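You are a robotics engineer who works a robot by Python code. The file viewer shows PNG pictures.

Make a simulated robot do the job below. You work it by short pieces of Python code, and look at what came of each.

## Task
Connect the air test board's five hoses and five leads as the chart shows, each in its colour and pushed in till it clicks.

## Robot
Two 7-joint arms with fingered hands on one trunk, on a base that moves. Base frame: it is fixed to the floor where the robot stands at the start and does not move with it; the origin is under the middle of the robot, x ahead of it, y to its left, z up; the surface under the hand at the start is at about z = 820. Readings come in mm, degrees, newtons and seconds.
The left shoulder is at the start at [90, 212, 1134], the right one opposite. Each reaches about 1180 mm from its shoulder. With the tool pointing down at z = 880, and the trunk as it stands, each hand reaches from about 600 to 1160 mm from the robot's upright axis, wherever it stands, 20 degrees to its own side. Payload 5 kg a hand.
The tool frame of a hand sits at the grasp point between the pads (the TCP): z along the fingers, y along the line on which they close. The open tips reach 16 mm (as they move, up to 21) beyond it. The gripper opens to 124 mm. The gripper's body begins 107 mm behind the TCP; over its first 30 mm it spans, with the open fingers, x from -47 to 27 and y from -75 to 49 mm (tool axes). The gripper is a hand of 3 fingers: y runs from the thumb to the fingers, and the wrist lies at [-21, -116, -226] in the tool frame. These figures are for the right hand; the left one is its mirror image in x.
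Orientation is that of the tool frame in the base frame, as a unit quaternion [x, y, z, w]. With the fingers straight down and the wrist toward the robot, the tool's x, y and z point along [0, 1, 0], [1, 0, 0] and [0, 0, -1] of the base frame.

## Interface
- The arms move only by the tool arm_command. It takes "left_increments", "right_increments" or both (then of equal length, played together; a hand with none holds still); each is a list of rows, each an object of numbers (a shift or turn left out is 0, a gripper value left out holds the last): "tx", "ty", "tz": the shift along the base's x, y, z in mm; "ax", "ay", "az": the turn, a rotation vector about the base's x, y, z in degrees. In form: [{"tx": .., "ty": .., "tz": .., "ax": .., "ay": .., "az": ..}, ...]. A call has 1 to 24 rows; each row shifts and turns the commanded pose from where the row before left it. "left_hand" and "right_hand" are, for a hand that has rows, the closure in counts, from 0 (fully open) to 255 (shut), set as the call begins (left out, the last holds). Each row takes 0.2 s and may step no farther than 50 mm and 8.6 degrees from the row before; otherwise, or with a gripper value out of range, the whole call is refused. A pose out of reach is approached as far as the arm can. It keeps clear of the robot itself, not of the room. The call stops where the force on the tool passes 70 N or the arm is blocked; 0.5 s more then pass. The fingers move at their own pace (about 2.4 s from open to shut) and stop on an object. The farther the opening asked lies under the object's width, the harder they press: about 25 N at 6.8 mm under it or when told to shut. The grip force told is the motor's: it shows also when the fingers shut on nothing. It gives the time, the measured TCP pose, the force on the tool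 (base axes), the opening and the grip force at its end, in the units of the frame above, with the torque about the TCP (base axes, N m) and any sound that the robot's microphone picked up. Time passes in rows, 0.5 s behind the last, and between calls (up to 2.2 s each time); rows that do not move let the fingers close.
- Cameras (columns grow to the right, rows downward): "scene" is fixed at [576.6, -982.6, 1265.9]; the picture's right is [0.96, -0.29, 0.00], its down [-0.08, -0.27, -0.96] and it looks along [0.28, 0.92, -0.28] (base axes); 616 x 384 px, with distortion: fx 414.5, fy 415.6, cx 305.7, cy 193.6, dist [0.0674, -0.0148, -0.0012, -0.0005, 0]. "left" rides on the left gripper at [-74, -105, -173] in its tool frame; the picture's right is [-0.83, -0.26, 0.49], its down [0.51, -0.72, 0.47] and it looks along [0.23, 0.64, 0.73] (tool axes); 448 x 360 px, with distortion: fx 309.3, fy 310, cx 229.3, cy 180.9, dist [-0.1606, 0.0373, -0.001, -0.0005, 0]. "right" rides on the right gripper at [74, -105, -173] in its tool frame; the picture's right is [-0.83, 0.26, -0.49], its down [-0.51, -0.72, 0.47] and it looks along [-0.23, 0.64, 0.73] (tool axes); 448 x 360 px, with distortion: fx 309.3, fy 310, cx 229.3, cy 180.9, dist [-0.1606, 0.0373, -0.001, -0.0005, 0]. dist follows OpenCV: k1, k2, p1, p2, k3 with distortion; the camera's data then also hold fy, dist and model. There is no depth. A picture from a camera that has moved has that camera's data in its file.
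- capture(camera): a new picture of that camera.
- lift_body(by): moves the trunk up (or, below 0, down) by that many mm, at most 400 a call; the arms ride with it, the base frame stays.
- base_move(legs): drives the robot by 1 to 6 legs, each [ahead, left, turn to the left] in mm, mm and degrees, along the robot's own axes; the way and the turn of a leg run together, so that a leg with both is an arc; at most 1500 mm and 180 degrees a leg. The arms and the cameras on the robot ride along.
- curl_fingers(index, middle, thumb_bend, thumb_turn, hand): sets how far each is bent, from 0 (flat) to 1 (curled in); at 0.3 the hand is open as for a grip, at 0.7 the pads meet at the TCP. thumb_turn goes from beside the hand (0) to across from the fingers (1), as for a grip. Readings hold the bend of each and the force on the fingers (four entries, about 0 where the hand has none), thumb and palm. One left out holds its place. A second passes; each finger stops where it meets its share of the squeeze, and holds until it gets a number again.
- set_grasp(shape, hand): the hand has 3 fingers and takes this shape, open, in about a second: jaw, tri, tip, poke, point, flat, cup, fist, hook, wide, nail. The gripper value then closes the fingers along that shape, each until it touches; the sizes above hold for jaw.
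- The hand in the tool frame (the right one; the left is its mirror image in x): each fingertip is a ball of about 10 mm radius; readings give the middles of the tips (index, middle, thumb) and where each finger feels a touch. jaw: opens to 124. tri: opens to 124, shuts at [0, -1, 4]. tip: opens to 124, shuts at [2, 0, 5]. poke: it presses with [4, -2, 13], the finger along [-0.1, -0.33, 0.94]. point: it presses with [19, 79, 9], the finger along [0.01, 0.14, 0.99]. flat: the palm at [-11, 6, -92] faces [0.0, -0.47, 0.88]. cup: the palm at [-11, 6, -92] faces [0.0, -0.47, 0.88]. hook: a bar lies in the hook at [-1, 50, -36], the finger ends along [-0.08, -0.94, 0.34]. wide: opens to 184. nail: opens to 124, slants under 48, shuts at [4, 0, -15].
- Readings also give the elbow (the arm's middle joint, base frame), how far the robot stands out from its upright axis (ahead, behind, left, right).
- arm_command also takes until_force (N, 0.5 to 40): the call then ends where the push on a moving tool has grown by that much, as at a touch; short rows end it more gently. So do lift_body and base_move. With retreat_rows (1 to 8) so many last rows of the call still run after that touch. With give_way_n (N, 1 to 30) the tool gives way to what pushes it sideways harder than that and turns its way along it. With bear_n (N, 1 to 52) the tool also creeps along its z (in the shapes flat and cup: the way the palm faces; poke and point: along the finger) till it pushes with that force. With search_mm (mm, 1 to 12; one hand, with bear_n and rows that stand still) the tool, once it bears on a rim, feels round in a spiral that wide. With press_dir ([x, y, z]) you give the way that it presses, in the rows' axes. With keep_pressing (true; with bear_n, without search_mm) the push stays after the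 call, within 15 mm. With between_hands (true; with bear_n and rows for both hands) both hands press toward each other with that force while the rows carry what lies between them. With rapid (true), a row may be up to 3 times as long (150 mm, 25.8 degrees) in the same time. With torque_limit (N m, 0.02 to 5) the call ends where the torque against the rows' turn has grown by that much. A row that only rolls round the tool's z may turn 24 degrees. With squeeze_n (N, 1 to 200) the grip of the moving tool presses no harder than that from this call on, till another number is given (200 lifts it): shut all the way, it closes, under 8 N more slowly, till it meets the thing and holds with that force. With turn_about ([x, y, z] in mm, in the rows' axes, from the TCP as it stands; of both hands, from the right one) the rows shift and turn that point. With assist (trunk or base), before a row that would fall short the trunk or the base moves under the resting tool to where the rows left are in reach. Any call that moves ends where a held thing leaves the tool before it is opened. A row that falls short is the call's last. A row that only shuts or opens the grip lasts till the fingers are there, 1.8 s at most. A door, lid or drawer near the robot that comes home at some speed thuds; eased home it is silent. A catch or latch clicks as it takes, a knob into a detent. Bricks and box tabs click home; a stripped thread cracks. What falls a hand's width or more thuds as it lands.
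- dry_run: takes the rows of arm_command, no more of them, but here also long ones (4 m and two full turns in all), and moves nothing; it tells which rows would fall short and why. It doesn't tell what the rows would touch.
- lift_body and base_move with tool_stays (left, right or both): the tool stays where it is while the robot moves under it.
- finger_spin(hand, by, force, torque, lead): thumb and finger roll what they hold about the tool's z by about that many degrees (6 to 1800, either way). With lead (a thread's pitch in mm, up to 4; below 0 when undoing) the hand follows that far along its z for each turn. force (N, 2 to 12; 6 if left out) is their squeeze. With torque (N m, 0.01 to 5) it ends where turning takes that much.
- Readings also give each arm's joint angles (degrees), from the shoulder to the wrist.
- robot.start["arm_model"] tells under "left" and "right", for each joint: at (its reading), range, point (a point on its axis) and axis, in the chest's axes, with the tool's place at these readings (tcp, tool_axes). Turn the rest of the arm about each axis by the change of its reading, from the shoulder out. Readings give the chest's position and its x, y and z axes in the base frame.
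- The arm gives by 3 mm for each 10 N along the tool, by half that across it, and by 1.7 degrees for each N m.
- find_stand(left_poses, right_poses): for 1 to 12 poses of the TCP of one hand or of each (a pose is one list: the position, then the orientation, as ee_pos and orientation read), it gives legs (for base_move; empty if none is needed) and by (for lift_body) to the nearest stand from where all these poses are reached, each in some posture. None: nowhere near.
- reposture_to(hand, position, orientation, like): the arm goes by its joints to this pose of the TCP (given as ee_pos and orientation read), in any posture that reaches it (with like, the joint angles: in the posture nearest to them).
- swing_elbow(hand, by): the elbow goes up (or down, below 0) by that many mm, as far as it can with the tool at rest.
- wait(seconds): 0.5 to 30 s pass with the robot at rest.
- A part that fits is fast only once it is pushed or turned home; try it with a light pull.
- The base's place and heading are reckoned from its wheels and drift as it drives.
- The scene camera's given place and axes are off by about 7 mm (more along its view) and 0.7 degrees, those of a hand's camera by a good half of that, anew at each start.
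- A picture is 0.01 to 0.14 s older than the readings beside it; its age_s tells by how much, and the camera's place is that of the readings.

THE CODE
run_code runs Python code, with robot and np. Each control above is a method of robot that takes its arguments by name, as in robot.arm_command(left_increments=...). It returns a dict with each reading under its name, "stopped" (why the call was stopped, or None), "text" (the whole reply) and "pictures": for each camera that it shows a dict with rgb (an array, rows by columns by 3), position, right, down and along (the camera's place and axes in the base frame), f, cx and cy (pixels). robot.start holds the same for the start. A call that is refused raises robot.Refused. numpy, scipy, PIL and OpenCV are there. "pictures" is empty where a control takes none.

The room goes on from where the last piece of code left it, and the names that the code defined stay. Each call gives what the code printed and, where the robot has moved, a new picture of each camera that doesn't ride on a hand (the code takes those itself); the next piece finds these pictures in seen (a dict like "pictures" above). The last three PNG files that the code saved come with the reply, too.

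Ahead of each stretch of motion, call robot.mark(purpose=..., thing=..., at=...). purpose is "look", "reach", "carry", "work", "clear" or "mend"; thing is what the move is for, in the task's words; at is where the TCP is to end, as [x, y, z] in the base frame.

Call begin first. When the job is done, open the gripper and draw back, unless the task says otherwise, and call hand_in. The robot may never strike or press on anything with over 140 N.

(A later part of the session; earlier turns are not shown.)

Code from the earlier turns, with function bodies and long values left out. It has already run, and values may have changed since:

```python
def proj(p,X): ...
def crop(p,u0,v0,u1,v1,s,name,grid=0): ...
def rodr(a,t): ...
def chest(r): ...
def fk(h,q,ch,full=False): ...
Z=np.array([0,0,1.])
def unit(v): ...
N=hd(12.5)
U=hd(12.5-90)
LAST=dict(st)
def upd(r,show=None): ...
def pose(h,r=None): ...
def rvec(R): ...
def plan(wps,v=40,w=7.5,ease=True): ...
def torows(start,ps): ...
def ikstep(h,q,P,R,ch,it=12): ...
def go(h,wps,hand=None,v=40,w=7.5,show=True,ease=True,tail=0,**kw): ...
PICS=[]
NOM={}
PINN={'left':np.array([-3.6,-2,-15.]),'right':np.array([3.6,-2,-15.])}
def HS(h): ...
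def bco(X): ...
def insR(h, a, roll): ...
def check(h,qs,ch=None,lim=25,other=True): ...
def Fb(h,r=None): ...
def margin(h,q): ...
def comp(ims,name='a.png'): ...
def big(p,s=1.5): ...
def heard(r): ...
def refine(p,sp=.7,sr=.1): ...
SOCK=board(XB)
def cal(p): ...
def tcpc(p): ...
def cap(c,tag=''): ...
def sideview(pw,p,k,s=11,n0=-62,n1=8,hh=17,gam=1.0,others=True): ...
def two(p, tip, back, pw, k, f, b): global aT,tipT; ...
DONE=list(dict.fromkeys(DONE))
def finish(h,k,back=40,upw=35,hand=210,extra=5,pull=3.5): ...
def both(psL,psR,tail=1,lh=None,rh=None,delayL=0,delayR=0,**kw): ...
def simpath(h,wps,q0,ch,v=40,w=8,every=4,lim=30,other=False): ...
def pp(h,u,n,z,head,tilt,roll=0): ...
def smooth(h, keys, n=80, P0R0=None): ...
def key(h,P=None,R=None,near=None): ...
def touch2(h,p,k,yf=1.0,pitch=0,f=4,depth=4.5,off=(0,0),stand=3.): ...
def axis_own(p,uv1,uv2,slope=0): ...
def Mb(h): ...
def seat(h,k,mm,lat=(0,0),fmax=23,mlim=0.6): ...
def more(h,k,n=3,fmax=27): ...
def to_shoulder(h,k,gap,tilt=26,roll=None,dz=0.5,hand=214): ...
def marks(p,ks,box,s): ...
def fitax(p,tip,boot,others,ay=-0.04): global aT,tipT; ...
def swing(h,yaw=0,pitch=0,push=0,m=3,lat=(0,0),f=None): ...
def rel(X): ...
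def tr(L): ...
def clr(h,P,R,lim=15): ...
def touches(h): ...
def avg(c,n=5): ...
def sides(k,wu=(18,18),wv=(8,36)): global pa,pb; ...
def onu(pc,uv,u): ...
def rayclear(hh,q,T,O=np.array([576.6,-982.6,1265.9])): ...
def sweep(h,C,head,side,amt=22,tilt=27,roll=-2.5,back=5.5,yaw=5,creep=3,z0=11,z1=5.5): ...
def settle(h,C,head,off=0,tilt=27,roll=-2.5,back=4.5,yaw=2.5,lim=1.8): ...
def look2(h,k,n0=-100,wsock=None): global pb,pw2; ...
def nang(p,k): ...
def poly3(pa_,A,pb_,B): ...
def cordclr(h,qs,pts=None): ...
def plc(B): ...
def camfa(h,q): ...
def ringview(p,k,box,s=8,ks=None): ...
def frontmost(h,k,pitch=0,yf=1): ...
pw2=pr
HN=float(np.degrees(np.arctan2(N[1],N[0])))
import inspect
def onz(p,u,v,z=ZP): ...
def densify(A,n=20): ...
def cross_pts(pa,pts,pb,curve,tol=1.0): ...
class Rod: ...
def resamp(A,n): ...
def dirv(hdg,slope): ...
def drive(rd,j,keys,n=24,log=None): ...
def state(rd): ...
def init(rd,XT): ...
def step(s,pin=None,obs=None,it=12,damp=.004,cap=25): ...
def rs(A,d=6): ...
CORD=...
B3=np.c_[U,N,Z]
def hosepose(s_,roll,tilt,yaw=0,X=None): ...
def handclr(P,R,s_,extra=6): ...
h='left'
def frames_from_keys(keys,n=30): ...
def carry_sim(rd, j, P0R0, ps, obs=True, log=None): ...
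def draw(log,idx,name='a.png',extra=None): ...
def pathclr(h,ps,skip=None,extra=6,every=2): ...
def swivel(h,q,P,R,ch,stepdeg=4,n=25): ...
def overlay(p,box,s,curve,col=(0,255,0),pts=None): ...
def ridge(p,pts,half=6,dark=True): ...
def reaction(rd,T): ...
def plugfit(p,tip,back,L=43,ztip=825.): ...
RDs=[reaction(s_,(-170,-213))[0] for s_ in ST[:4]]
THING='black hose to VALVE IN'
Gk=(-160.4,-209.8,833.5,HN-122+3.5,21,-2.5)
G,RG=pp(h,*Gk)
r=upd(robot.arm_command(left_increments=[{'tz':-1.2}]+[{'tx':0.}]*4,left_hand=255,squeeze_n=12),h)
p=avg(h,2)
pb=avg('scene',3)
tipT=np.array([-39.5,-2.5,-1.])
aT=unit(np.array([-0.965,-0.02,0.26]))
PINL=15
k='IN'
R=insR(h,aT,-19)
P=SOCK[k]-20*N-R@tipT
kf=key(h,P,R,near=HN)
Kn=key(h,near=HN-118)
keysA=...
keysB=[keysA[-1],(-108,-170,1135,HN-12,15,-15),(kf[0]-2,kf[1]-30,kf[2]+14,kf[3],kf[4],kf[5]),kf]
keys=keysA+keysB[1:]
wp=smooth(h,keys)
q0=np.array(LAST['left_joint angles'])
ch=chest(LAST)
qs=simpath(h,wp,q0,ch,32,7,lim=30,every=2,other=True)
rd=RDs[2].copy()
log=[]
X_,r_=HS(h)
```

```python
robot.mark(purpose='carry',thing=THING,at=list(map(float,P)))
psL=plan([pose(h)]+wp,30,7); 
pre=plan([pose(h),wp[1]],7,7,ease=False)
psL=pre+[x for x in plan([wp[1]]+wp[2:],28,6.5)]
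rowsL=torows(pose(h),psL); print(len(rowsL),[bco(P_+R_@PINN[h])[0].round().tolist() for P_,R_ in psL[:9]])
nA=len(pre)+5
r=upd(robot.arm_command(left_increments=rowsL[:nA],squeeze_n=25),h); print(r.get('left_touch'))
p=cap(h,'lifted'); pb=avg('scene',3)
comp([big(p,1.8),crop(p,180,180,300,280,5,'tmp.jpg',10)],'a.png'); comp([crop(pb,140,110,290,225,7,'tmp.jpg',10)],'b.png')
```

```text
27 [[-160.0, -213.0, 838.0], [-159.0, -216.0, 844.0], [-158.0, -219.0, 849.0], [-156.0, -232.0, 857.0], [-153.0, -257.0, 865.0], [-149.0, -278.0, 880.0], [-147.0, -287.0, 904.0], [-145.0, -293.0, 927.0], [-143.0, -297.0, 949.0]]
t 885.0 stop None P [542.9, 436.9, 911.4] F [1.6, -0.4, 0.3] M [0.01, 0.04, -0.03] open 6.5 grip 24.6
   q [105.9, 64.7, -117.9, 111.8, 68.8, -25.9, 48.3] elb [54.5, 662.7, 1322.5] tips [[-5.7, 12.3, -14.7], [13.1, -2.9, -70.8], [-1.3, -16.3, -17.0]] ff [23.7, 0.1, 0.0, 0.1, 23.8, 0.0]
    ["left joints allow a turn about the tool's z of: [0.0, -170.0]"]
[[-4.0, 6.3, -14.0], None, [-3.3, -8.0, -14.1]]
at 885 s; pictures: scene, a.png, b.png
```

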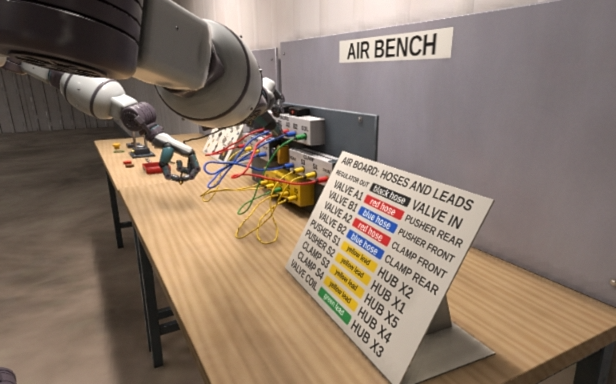

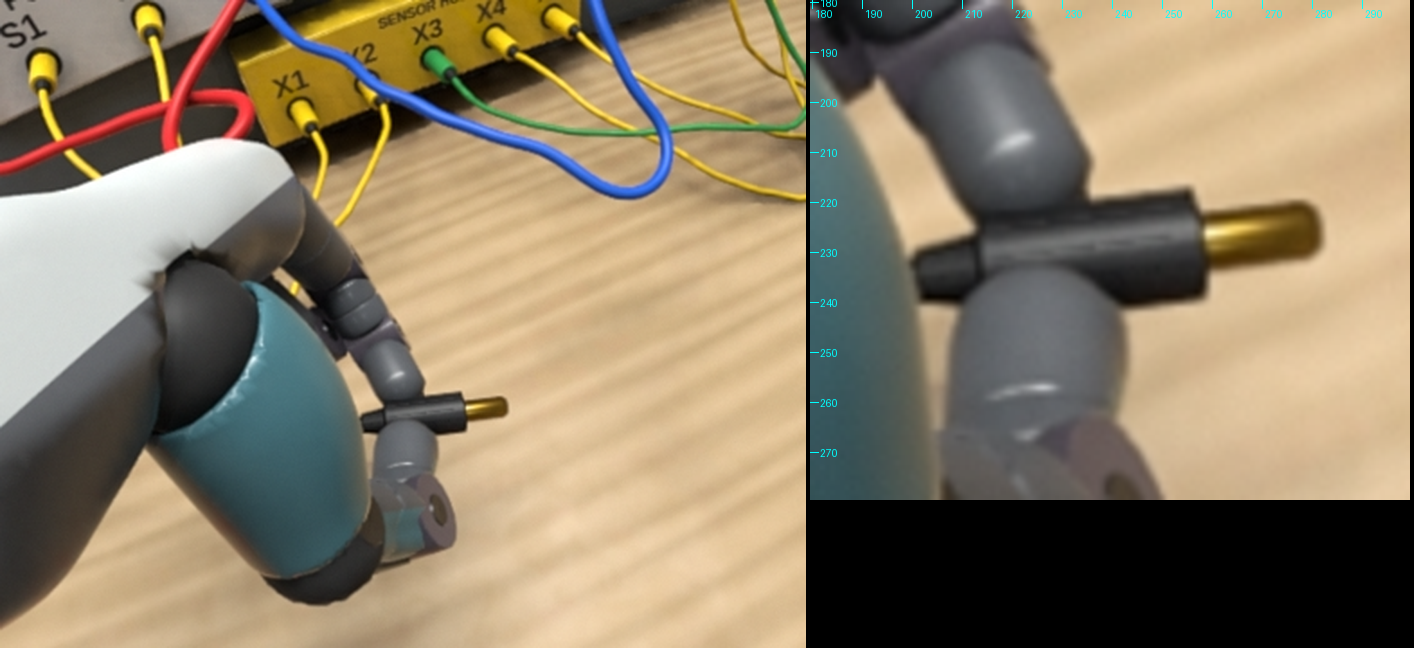

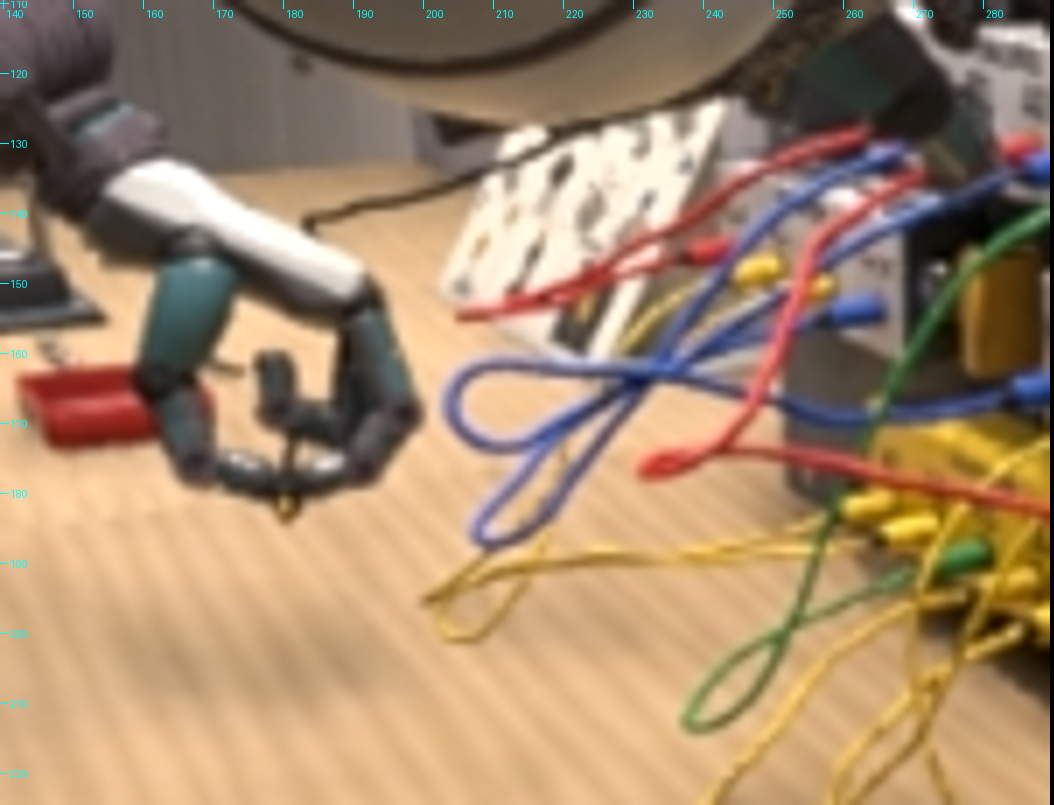

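```python
r=upd(robot.arm_command(left_increments=rowsL[nA:]+[{'tx':0.}]*2),h); print(r.get('left_touch'),key(h,near=HN))
look2(h,k,wsock=['IN'])
```

```text
t 889.6 stop None P [780.2, 454.1, 1072.3] F [-0.1, 1.2, -0.3] M [-0.01, 0.0, 0.0] open 6.5 grip 24.6
   q [109.3, 31.8, -98.5, 82.8, 72.2, -88.6, 142.6] elb [314.0, 559.0, 1358.8] tips [[-5.7, 12.3, -14.7], [13.1, -2.9, -70.8], [-1.3, -16.3, -17.0]] ff [22.9, 0.1, 0.0, 0.0, 22.7, 0.1]
    ["left joints allow a turn about the tool's z of: [120.0, -50.0]"]
[[-5.2, 5.4, -14.4], None, [-2.9, -8.6, -12.9]] (np.float64(-95.8), np.float64(-59.1), np.float64(1087.5), np.float64(17.2), np.float64(14.6), np.float64(-18.9))
watcher [] [0. 0. 0. 0. 0. 0.]
socks [] [0. 0. 0. 0. 0. 0.]
err u,n,z [  2.  -22.1  -0.1] axis [-0.  1. -0.] tip px [[281.6 212.5]]
contacts [[-6.1, -58.9, 1.3], [7.8, -60.4, 4.0]] [  0.9 -59.6   2.7]
at 891 s; pictures: scene, a.png, b.png
```

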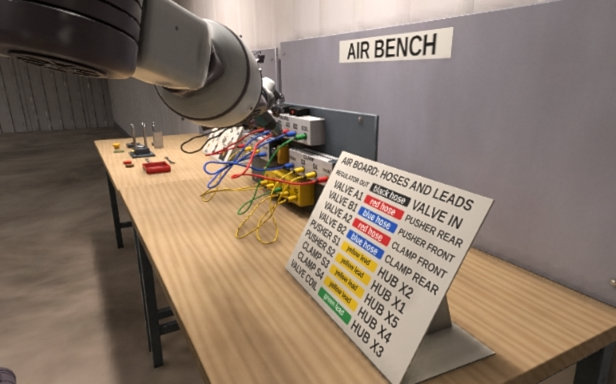

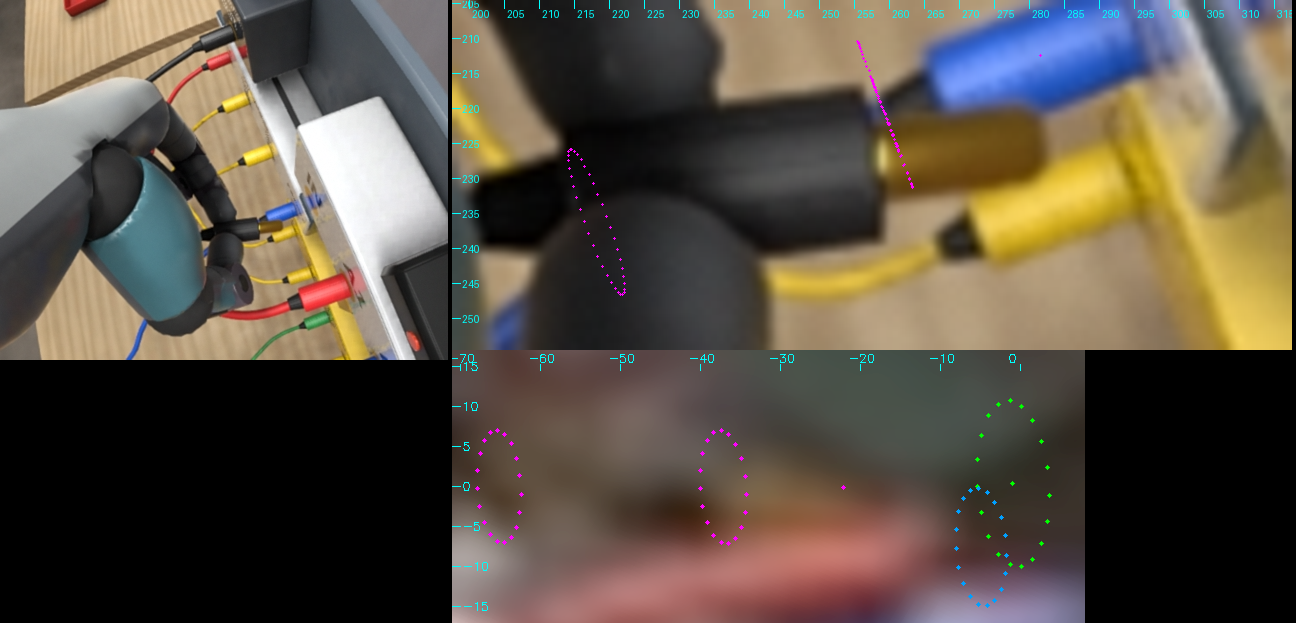

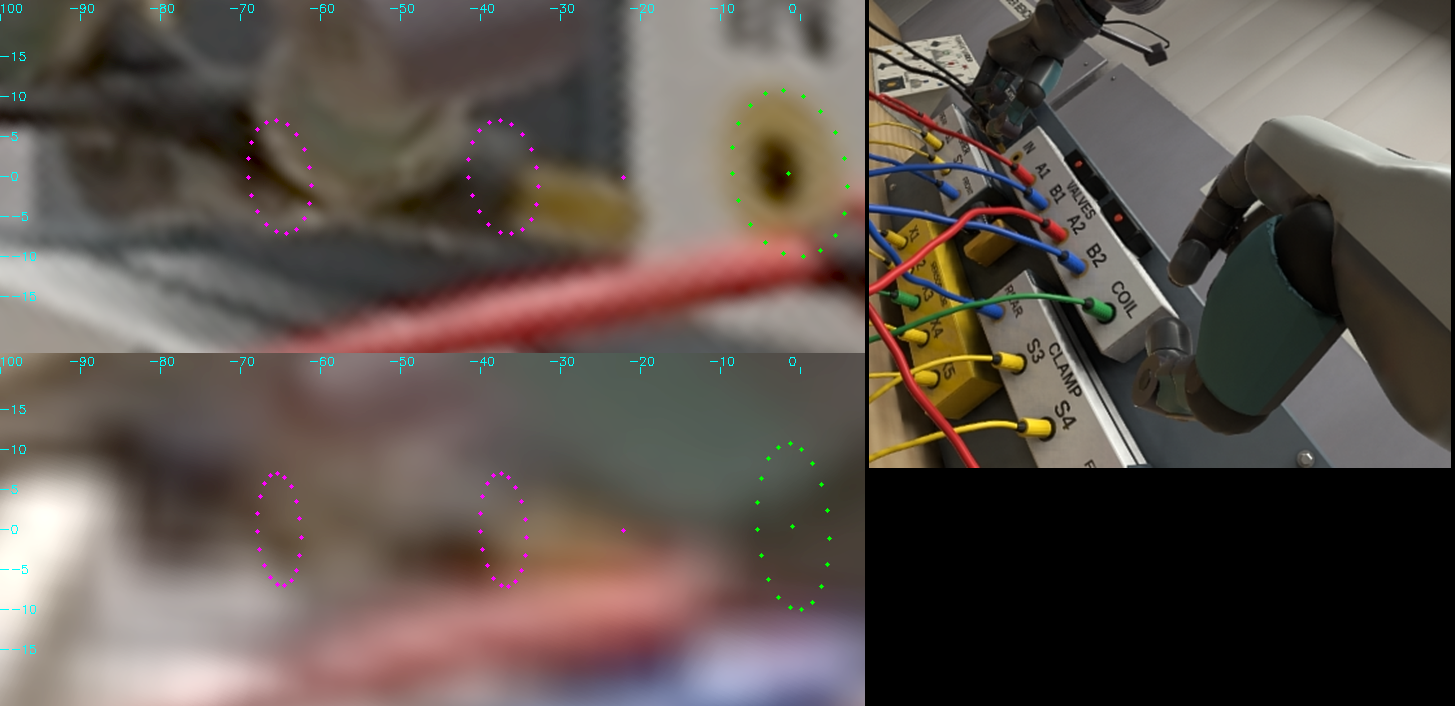

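```python
pa=avg(h,4); p['rgb']=pa['rgb']
comp([ringview(p,k,(270,170,370,310),7,ks=['IN','A1']),ringview(pw2,k,(70,85,140,145),10,ks=['IN','A1'])],'a.png')
print(proj(cal(p),[SOCK['IN'],SOCK['A1']]),proj(cal(pw2),[SOCK['IN']]))
```

```text
[[313.00989966 197.08102441]
 [348.94010783 280.9393586 ]] [[113.05196635 121.53522156]]
at 891 s; pictures: a.png
```

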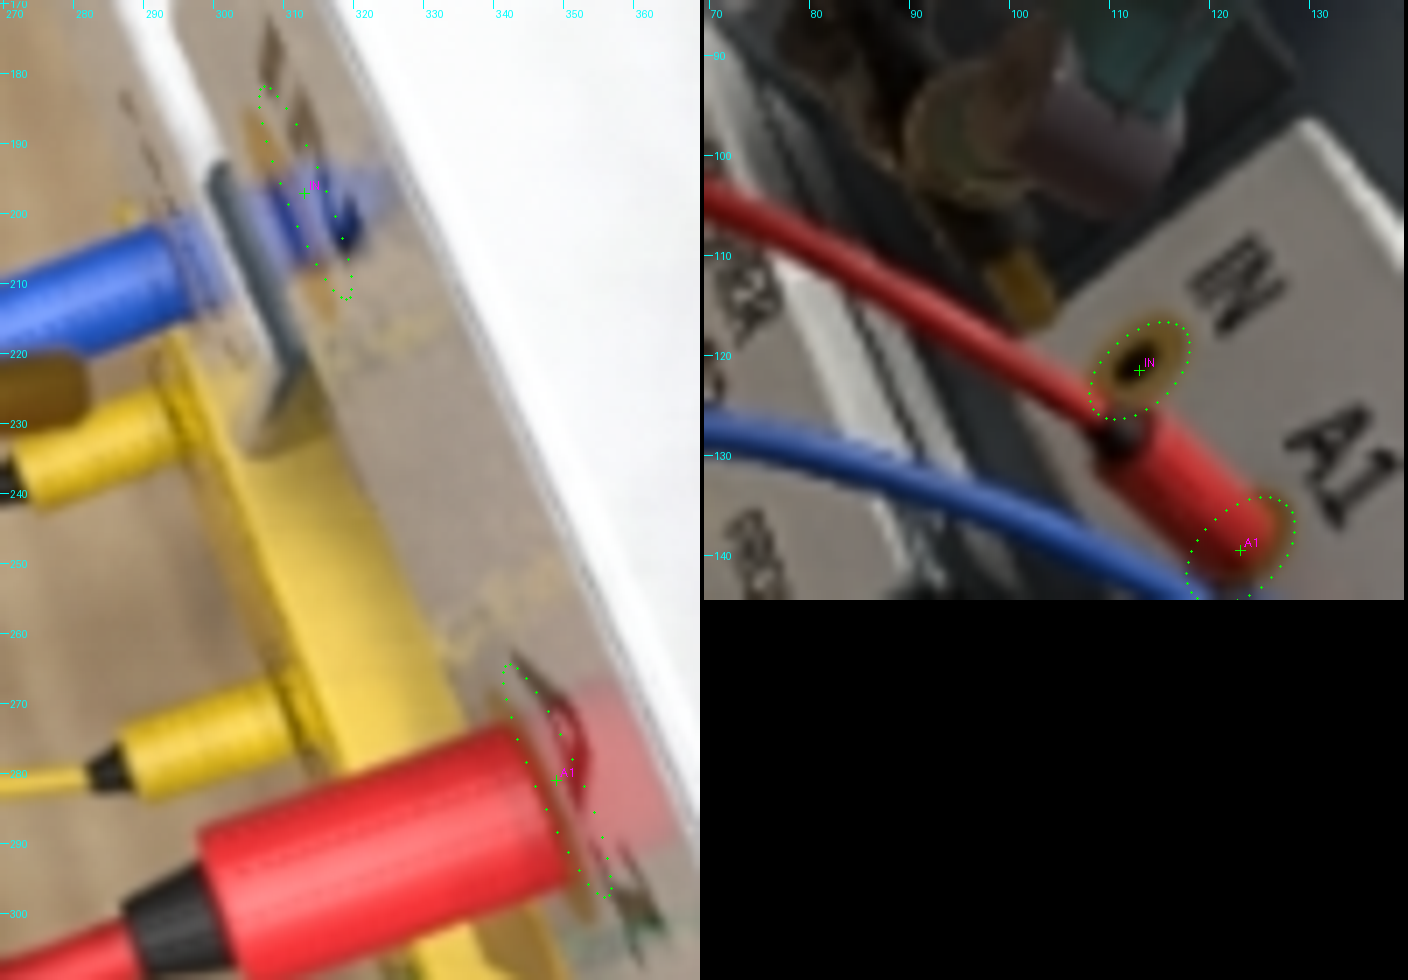

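```python
p['so']={'IN':np.array([310.7,200.]),'A1':np.array([346.8,283.7])}; refine(p,2,.1)
pw2['so']={'IN':np.array([112.7,120.7])}; refine(pw2,2,.1); print(p['dd'].round(2),pw2['dd'].round(2))
pwb=dict(pw2); pwb['rgb']=np.clip(255*(pw2['rgb']/255.)**.55,0,255).astype(np.uint8)
a=sideview(pw2,p,k,s=12,n0=-100,gam=.5,others=False,hh=20)
pg=dict(p); pg['rgb']=np.clip(255*(p['rgb']/255.)**.6,0,255).astype(np.uint8)
comp([a],'a.png'); comp([crop(pg,195,205,295,250,12,'tmp.jpg',5)],'b.png')
```

```text
[ 1.2  -1.75 -0.34 -0.02 -0.02 -0.04] [ 0.39  1.09  0.34  0.02 -0.01  0.01]
at 891 s; pictures: a.png, b.png
```

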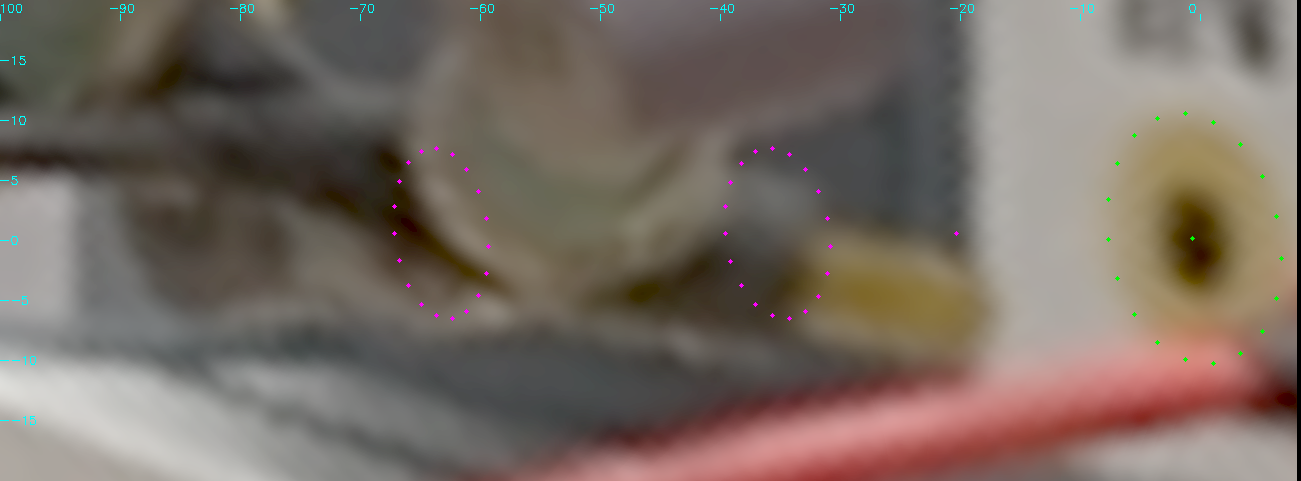

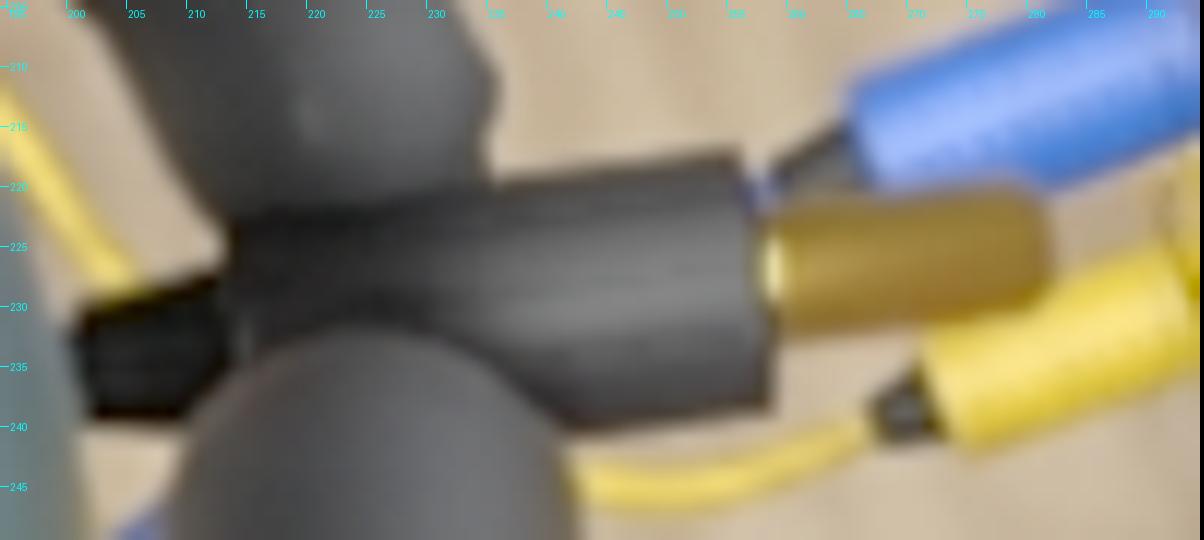

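```python
two(p,(282,224.9),(201,234.5),pw2,k,(-18,-5.8),(-69,3.8))
a=(tcpc(p)[1]@aT)@B3; pit=np.degrees(np.arcsin(a[2])); yw=np.degrees(np.arctan2(a[0],a[1])); print('pitch',pit,'yaw',yw)
for pc_,yf in((pit,1),(pit*.7,.7),(0,.7)):
    print(round(pc_,1),yf,frontmost(h,k,pc_,yf))
    P_,R_=pose(h); R2=rodr(U,np.radians(-pc_))@rodr(Z,np.radians(yw)*yf)@R_; P2=SOCK[k]+(PINL+1)*N-R2@tipT; q=ikstep(h,LAST['left_joint angles'],P2,R2,chest(LAST))
    print('   ',key(h,P2,R2,near=HN),q.round(),clr(h,P2,R2),pathclr(h,[(P2,R2)],skip=1,extra=0)['red'])
```

```text
tipT [-35.3  -7.    5.1] aT [-0.869 -0.156  0.47 ] axis [ 0.204  0.964 -0.172] err [  7.5 -22.5  -4.6]
pitch -9.880865930614558 yaw 11.963478390457952
-9.9 1 [('itip', [-108.0, -18.0, 1080.0], -9), ('iDIP', [-131.0, -24.0, 1079.0], -14), ('ttip', [-82.0, -18.0, 1091.0], -7), ('tIP', [-63.0, -19.0, 1105.0], -6), ('tMP', [-60.0, -36.0, 1141.0], -21), ('cam', [-60.0, -15.0, 1283.0], 12)]
    (np.float64(-95.1), np.float64(-21.8), np.float64(1085.0), np.float64(25.7), np.float64(24.9), np.float64(-20.8)) [108.  29. -99.  80.  66. -86. 158.] {'board': (9, 'tIP'), 'pA1': (13, 'tIP')} (16, 'tIP', 0)
-6.9 0.7 [('itip', [-111.0, -18.0, 1082.0], -8), ('iDIP', [-133.0, -22.0, 1081.0], -12), ('iPIP', [-160.0, -32.0, 1096.0], -20), ('ttip', [-84.0, -18.0, 1092.0], -7), ('tIP', [-65.0, -19.0, 1107.0], -7), ('tMP', [-62.0, -35.0, 1144.0], -20), ('cam', [-60.0, -7.0, 1285.0], 20)]
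    (np.float64(-97.4), np.float64(-21.5), np.float64(1086.9), np.float64(23.2), np.float64(21.8), np.float64(-19.9)) [108.  29. -99.  79.  68. -86. 152.] {'board': (10, 'tIP')} (19, 'tIP', 0)
0 0.7 [('itip', [-111.0, -17.0, 1087.0], -8), ('iDIP', [-133.0, -22.0, 1086.0], -11), ('iPIP', [-160.0, -30.0, 1102.0], -18), ('ttip', [-84.0, -16.0, 1097.0], -5), ('tIP', [-65.0, -16.0, 1111.0], -4), ('tMP', [-62.0, -27.0, 1150.0], -12), ('tbase', [-84.0, -41.0, 1181.0], -16), ('body', [-74.0, -31.0, 1211.0], -15), ('cam', [-60.0, 17.0, 1286.0], 45), ('neck', [-79.0, -65.0, 1240.0], -19), ('wrist', [-41.0, -86.0, 1316.0], -21)]
    (np.float64(-97.4), np.float64(-20.7), np.float64(1091.4), np.float64(25.6), np.float64(14.6), np.float64(-18.9)) [109.  26. -98.  73.  73. -91. 146.] {'board': (7, 'tIP')} (22, 'tIP', 0)
at 891 s; pictures: none, as the robot has not moved
```

```python
r=touch2(h,p,k,0.85,-8.5,f=4.5,depth=10); print(Mb(h),r.get('left_touch'))
p2=cap(h,'touch'); p2['dd']=p['dd']; pw3=avg('right',4); pw3['dd']=pw2['dd']
comp([ringview(p2,k,(200,180,330,270),7),sideview(pw3,p2,k,s=8,n0=-70,gam=.5,others=False,hh=20)],'a.png')
```

```text
touch stopped in row 15 (l [ 0.8  6.6 -0.8] [0.5 0.6 0.6] grip 25.0 []
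[ 0.01 -0.01  0.  ] [[-5.8, 6.0, -13.9], None, [-4.0, -8.7, -12.9]]
at 894 s; pictures: scene, a.png
```

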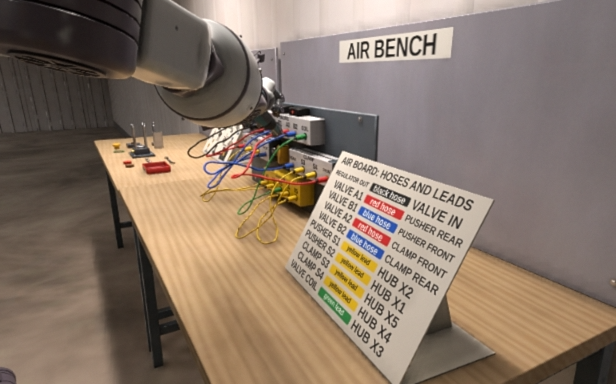

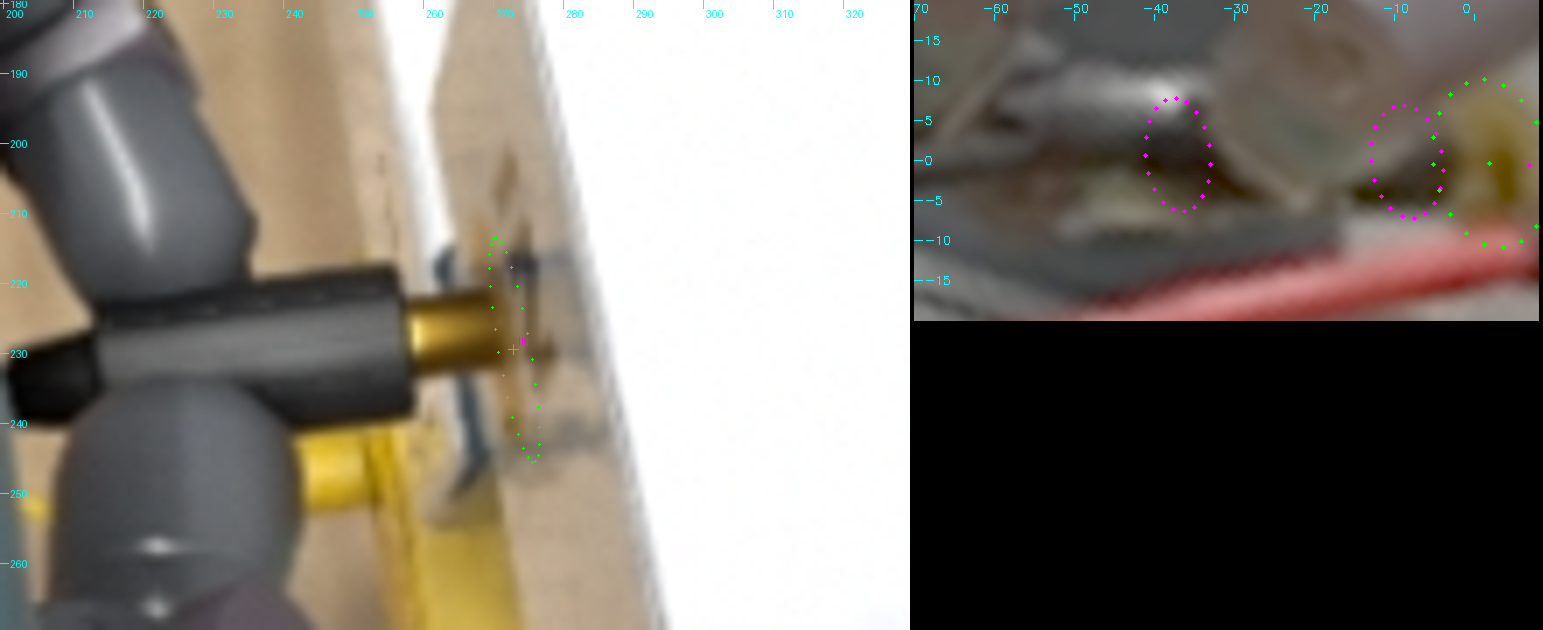

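```python
ok=seat(h,k,7.5,lat=(0,0)); print(ok)
if not ok:
    F=Fb(h)
    if -F[1]<21 and max(abs(F[0]),abs(F[2]))<6: ok=more(h,k,3,22); print(ok)
p2=cap(h,'seat'); p2['dd']=p['dd']; comp([ringview(p2,k,(200,180,330,270),7)],'a.png'); print(LAST.get('left_touch'))
```

```text
seat [-0.9 10.4 -0.9] [-0.6 -8.7 -0.3] [0.14 0.02 0.06] grip 24.3 [] None
seat [ 1.2 13.   0.5] [ -0.4 -13.2  -1.2] [ 0.21 -0.03  0.07] grip 24.9 [] None
False
[ 1.7 15.8 -0.2] [ 1.6 -9.4  0. ] [ 0.16 -0.02  0.05] grip 25.4 open 6.5 ['heard: snap'] None
True
[[-4.2, 6.0, -12.9], None, [-3.4, -8.0, -13.8]]
at 897 s; pictures: scene, a.png
```

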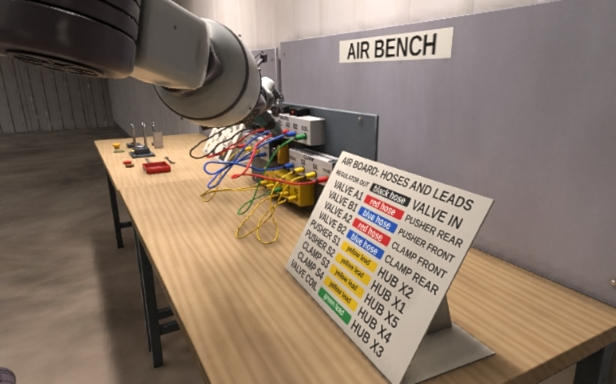

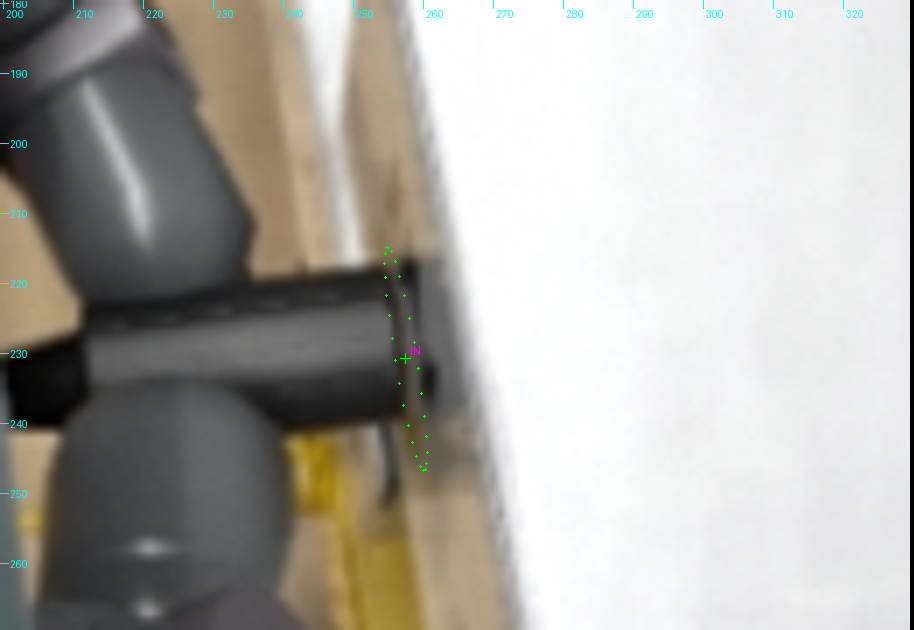

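```python
ok=finish(h,k,back=40,upw=40,extra=8,pull=5); print(ok,len(DONE),DONE)
pl=avg('left',3); pr=avg('right',4)
comp([big(pl,1.6),big(pr,1.6)],'a.png'); print(key('left',near=HN),key('right',near=HN+60), LAST['right_joint angles'])
```

```text
pull [0.7 2.4 0.3] [] 25.2
t 901.5 stop None P [759.6, 459.4, 1111.3] F [-0.1, 0.2, -0.7] M [0.02, 0.0, -0.01] open 24.1 grip 0.0
   q [111.8, 36.2, -97.8, 92.1, 68.5, -90.2, 158.4] elb [278.2, 581.4, 1373.3] tips [[-5.7, 20.8, -15.2], [13.2, -4.3, -56.6], [-3.7, -21.8, -15.8]] ff [0.0, 0.1, 0.0, 0.0, 0.1, 0.0]
    ["left joints allow a turn about the tool's z of: [360.0, -20.0]"]
True 20 ['X1', 'S2', 'X2', 'S1', 'X3', 'X4', 'X5', 'CR', 'B2', 'S3', 'S4', 'COIL', 'CF', 'A2', 'PF', 'B1', 'PR', 'A1', 'OUT', 'IN']
(np.float64(-106.5), np.float64(-80.3), np.float64(1126.2), np.float64(24.1), np.float64(23.6), np.float64(-20.5)) (np.float64(274.7), np.float64(-135.9), np.float64(1146.0), np.float64(172.7), np.float64(-28.2), np.float64(-42.7)) [104.0, 69.9, -103.3, 117.3, -38.7, -13.5, 102.4]
at 902 s; pictures: scene, a.png
```

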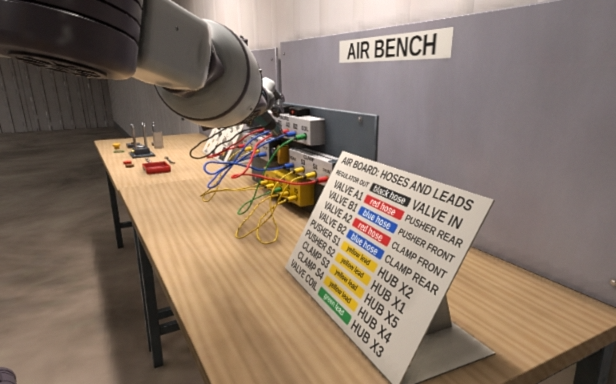

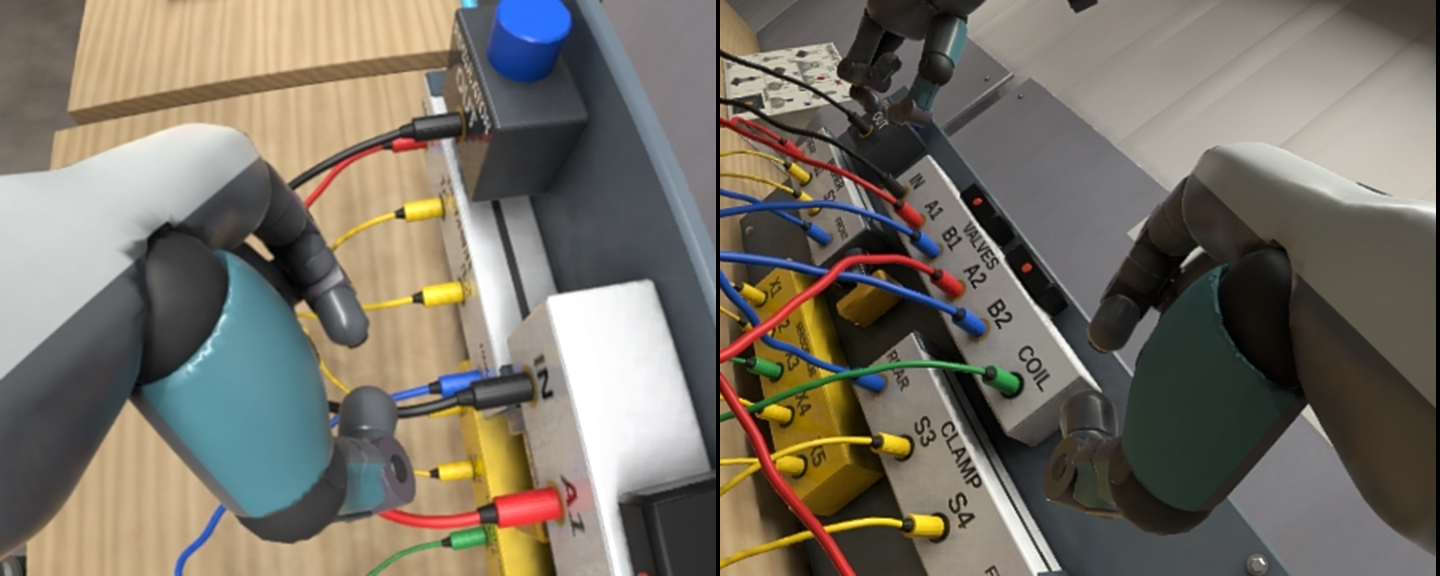

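```python
ch=chest(LAST)
h='left'; KL=[key(h,near=HN),(-120,-150,1165,HN-8,24,-14),(-170,-340,1190,HN-50,28,0)]
wl_=smooth(h,KL); ql=simpath(h,wl_,np.array(LAST['left_joint angles']),ch,35,7,lim=40,every=3,other=True); print([camfa(h,q) for q in ql[::3]],camfa(h,ql[-1]))
Pr,Rr=pose('right')
for dU,dN,dZ,ang in[(20,-130,130,25),(40,-100,150,30),(60,-140,120,20),(0,-120,160,30)]:
    cam=Rr@NOM['right'][0]; look_=Rr@np.array([-0.23,0.64,0.73]); ax=unit(np.cross(look_,-Z))
    R2=rodr(ax,np.radians(ang))@Rr; P2=Pr+cam+dU*U+dN*N+dZ*Z-R2@NOM['right'][0]
    print((dU,dN,dZ,ang),bco(P2)[0].round(),(R2@np.array([-0.23,0.64,0.73])@B3).round(2))
    qr=simpath('right',[(P2,R2)],np.array(LAST['right_joint angles']),ch,35,7,lim=40,every=100,other=True)
```

```text
0 [-109.  -95. 1137.] [113.  38. -98.  95.  68. -90. 156.] m 16 elb [-362. -514. 1378.]
   3 [-127. -179. 1172.] [ 118.   49. -100.  113.   63.  -89.  143.] m 26 elb [-424. -584. 1399.]
   6 [-149. -267. 1186.] [ 121.   63. -101.  129.   56.  -82.  127.] m 15 elb [-484. -685. 1392.]
   9 [-170. -340. 1190.] [ 122.   78. -102.  138.   53.  -69.  110.] m 6 elb [-519. -801. 1365.]
  min m 6 {}
[(-59, 92), (-77, 78), (-96, 52), (-108, 16)] (-108, 16)
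(20, -130, 130, 25) [ 305. -275. 1181.] [-0.51  0.77 -0.38]
   0 [ 279. -152. 1152.] [ 113.   71. -111.  120.  -29.  -14.   96.] m 24 elb [ 785. -568. 1344.]
   5 [ 307. -284. 1193.] [ 175.   58. -170.  135.   21.  -10.   73.] m -23 elb [ 758. -636. 1561.]
  min m -23 {}
(40, -100, 150, 30) [ 330. -253. 1185.] [-0.49  0.74 -0.46]
   0 [ 282. -150. 1153.] [ 114.   71. -112.  119.  -28.  -13.   95.] m 25 elb [ 785. -568. 1347.]
   5 [ 331. -261. 1198.] [ 177.   50. -175.  129.   20.   -1.   79.] m -28 elb [ 719. -632. 1615.]
  min m -28 {}
(60, -140, 120, 20) [ 340. -278. 1187.] [-0.52  0.79 -0.3 ]
   0 [ 282. -150. 1152.] [ 110.   71. -109.  119.  -32.  -13.   98.] m 25 elb [ 787. -571. 1336.]
   6 [ 343. -288. 1198.] [ 184.   66. -179.  135.   18.   -8.   68.] m -32 elb [ 796. -681. 1520.]
  min m -32 {}
(0, -120, 160, 30) [ 290. -273. 1195.] [-0.49  0.74 -0.46]
   0 [ 278. -152. 1154.] [ 114.   70. -113.  120.  -27.  -14.   95.] m 24 elb [ 784. -566. 1349.]
   5 [ 291. -281. 1208.] [ 176.   49. -170.  133.   26.   -7.   77.] m -23 elb [ 707. -624. 1624.]
  min m -23 {}
at 902 s; pictures: none, as the robot has not moved
```

```python
from scipy.optimize import minimize
qr0=np.array(LAST['right_joint angles']); ql0=np.array(LAST['left_joint angles'])
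def camuv(hh,P,R,X):
    c=P+R@NOM[hh][0]; sg=1 if hh=='right' else -1
    rt=R@np.array([-0.83,0.26*sg,-0.49*sg]); dn=R@np.array([-0.51*sg,-0.72,0.47]); al=R@np.array([-0.23*sg,0.64,0.73]); D=np.array(X)-c; z=D@al
    return np.c_[229+300*(D@rt)/z,181+300*(D@dn)/z]
def solve(hh,q0,ks,box,nmax,zmin,ulim):
    X=[SOCK[x] for x in ks]
    def cost(q):
        P,R=fk(hh,q,ch); b=bco(P)[0]; uv=camuv(hh,P,R,X); c=((q-q0)**2*np.array([2,2,1,1,.5,.5,.4])).sum()/400
        c+=(np.maximum(box[0]-uv[:,0],0)**2+np.maximum(uv[:,0]-box[2],0)**2+np.maximum(box[1]-uv[:,1],0)**2+np.maximum(uv[:,1]-box[3],0)**2).sum()/200
        c+=max(b[1]-nmax,0)**2/50+max(zmin-b[2],0)**2/50+max(ulim[0]-b[0],0)**2/50+max(b[0]-ulim[1],0)**2/50+max(18-margin(hh,q),0)**2+max(q[5]+25,0)**2/10
        return c
    s=minimize(cost,q0,method='BFGS'); q=s.x; P,R=fk(hh,q,ch); print(hh,round(s.fun,1),q.round(),bco(P)[0].round(),camuv(hh,P,R,X).round().tolist(),camfa(hh,q)); return q
qr=solve('right',qr0,['CF','S4','CR','COIL','A2','X5','X3'],(15,30,190,330),-290,1210,(200,480))
ql_=solve('left',ql0,['PR','OUT','IN','B1','X1','X3','PF'],(250,30,435,330),-290,1190,(-350,-80))
for hh,a,b in(('right',qr0,qr),('left',ql0,ql_)):
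    qs=[a+(b-a)*t for t in np.linspace(0,1,12)]; print(hh,check(hh,qs,ch,lim=50,other=True),[bco(fk(hh,q,ch)[0])[0].round().tolist() for q in qs[::2]],pathclr(hh,[fk(hh,q,ch) for q in qs],skip=1,extra=40))
```

```text
right 79.4 [100. 105. -97. 130. -21.  -6. 155.] [ 486. -264. 1203.] [[192.0, 285.0], [161.0, 288.0], [103.0, 295.0], [118.0, 248.0], [71.0, 255.0], [127.0, 332.0], [84.0, 335.0]] (-55, 95)
left 5.5 [122.  55. -84. 121.  89. -97. 150.] [ -79. -289. 1289.] [[307.0, 59.0], [343.0, 55.0], [397.0, 140.0], [436.0, 204.0], [341.0, 164.0], [368.0, 210.0], [360.0, 148.0]] (-61, 91)
right {} [[271.0, -122.0, 1140.0], [317.0, -144.0, 1145.0], [360.0, -167.0, 1153.0], [400.0, -193.0, 1164.0], [436.0, -221.0, 1178.0], [470.0, -249.0, 1194.0]] {'red': (287, 'iDIP', 0), 'blue': (241, 'iDIP', 0), 'blue2': (158, 'itip', 0), 'y1': (413, 'itip', 0), 'y2': (453, 'itip', 0)}
left {('cIN', 'itip'): (45, 0), ('cIN', 'ttip'): (47, 0)} [[-104.0, -78.0, 1112.0], [-97.0, -109.0, 1148.0], [-91.0, -143.0, 1184.0], [-86.0, -181.0, 1218.0], [-83.0, -222.0, 1249.0], [-80.0, -266.0, 1277.0]] {'red': (58, 'ttip', 0), 'blue': (84, 'tIP', 0), 'blue2': (157, 'tIP', 0), 'y1': (139, 'iDIP', 0), 'y2': (122, 'iDIP', 0)}
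at 902 s; pictures: none, as the robot has not moved
```

```python
def solve2(hh,q0):
    def cost(q):
        P,R=fk(hh,q,ch); b=bco(P)[0]; c=((q-q0)**2*np.array([2,2,1,1,.5,.5,.4])).sum()/400
        return c+max(b[1]+270,0)**2/50+max(1260-b[2],0)**2/50+max(250-b[0],0)**2/50+max(b[0]-420,0)**2/50+max(14-margin(hh,q),0)**2+max(q[5]+22,0)**2
    q=minimize(cost,q0,method='BFGS').x; P,R=fk(hh,q,ch); print(q.round(),bco(P)[0].round(),camuv(hh,P,R,[SOCK[x] for x in('CF','COIL','IN','X3')]).round().tolist(),np.linalg.norm(rvec(R@Rr.T)).round()); return q
qr=solve2('right',qr0)
def jposes(hh,a,b,n):
    P0_,R0_=pose(hh); Pf,Rf=fk(hh,a,ch); t=np.arange(1,n+1)/n; t=t*t*(3-2*t)*.6+t*.4
    return [(fk(hh,a+(b-a)*x,ch)[0]+P0_-Pf,fk(hh,a+(b-a)*x,ch)[1]@Rf.T@R0_) for x in t]
psR=jposes('right',qr0,qr,10); psL=jposes('left',ql0,ql_,10)
rowsR=torows(pose('right'),psR); rowsL=torows(pose('left'),psL)
for rw in(rowsR,rowsL): print(max(np.linalg.norm([x['tx'],x['ty'],x['tz']]) for x in rw).round(),max(np.linalg.norm([x['ax'],x['ay'],x['az']]) for x in rw).round(1))
qs=[qr0+(qr-qr0)*t for t in np.linspace(0,1,12)]; print(check('right',qs,ch,lim=60,other=True))
qs=simpath('right',psR,qr0,ch,40,8,lim=50,every=2,other=True)
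print(robot.dry_run(left_increments=rowsL,right_increments=rowsR)['text'][:500])
```

```text
[ 100.   75. -111.  130. -103.  -53.  111.] [ 249. -268. 1260.] [[-769.0, 1280.0], [-138.0, 487.0], [-121.0, 243.0], [-659.0, 402.0]] 56.0
32.0 7.5
37.0 2.7
{}
   0 [ 277. -137. 1148.] [ 103.   70. -103.  118.  -42.  -16.  101.] m 26 elb [ 783. -564. 1316.]
   2 [ 280. -152. 1167.] [ 96.  72. -98. 122. -58. -25. 102.] m 22 elb [ 790. -579. 1298.]
   4 [ 273. -185. 1197.] [ 91.  73. -96. 125. -77. -34. 106.] m 19 elb [ 796. -592. 1288.]
   6 [ 262. -236. 1230.] [ 89.  75. -96. 128. -94. -43. 110.] m 16 elb [ 802. -604. 1284.]
   8 [ 254. -281. 1252.] [  88.   76.  -97.  130. -105.  -49.  112.] m 14 elb [ 805. -611. 1283.]
  min m 14 {}
every row is in reach
left fingertips at the last pose, as now bent (base frame): [[559.0, 403.0, 1293.0], [528.0, 394.0, 1334.0], [561.0, 366.0, 1315.0]]
right fingertips at the last pose, as now bent (base frame): [[648.0, 71.0, 1266.0], [639.0, 21.0, 1254.0], [674.0, 49.0, 1239.0]]
at 902 s; pictures: scene
```

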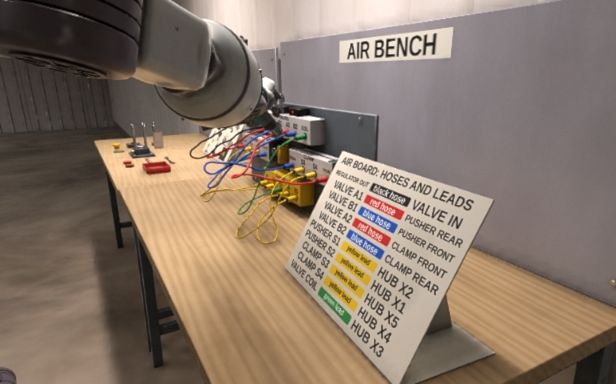

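```python
robot.mark(purpose='clear',thing='air test board',at=list(map(float,psL[-1][0])))
r=both(psL,psR,tail=2,lh=0,rh=0); print(heard(r))
pl=avg('left',4); pr=avg('right',4); pb=avg('scene',5)
comp([big(pl,3)],'a.png'); comp([crop(pb,170,80,350,250,7,'tmp.jpg',0)],'b.png'); comp([big(pr,2)],'c.png')
```

```text
t 904.4 stop None P [563.2, 376.2, 1290.2] F [0.3, 0.4, 0.9] M [0.01, -0.06, -0.02] open 119.5 grip 0.1
   q [122.3, 55.0, -85.1, 120.7, 88.8, -96.1, 150.8] elb [126.6, 642.2, 1428.3] tips [[0.2, 67.2, 3.7], [13.2, -4.3, -56.6], [-0.5, -72.6, 1.5]] ff [0.0, 0.0, 0.0, 0.1, 0.0, 0.0]
    ["left joints allow a turn about the tool's z of: [110.0, -30.0]", "right joints allow a turn about the tool's z of: [140.0, -50.0]"]
t 904.4 stop None P [671.0, 68.8, 1259.4] F [0.3, 1.0, -0.6] M [0.01, -0.04, 0.0] open 118.3 grip 0.1
   q [87.1, 75.6, -96.9, 130.0, -105.5, -49.3, 112.8] elb [495.5, -559.0, 1283.1] tips [[0.1, 71.5, 3.5], [-12.3, -4.0, -57.4], [-0.2, -72.6, 1.9]] ff [0.1, 0.0, 0.0, 0.0, 0.0, 0.0]
    ["left joints allow a turn about the tool's z of: [110.0, -30.0]", "right joints allow a turn about the tool's z of: [140.0, -50.0]"]
[]
at 904 s; pictures: scene, a.png, b.png, c.png
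```

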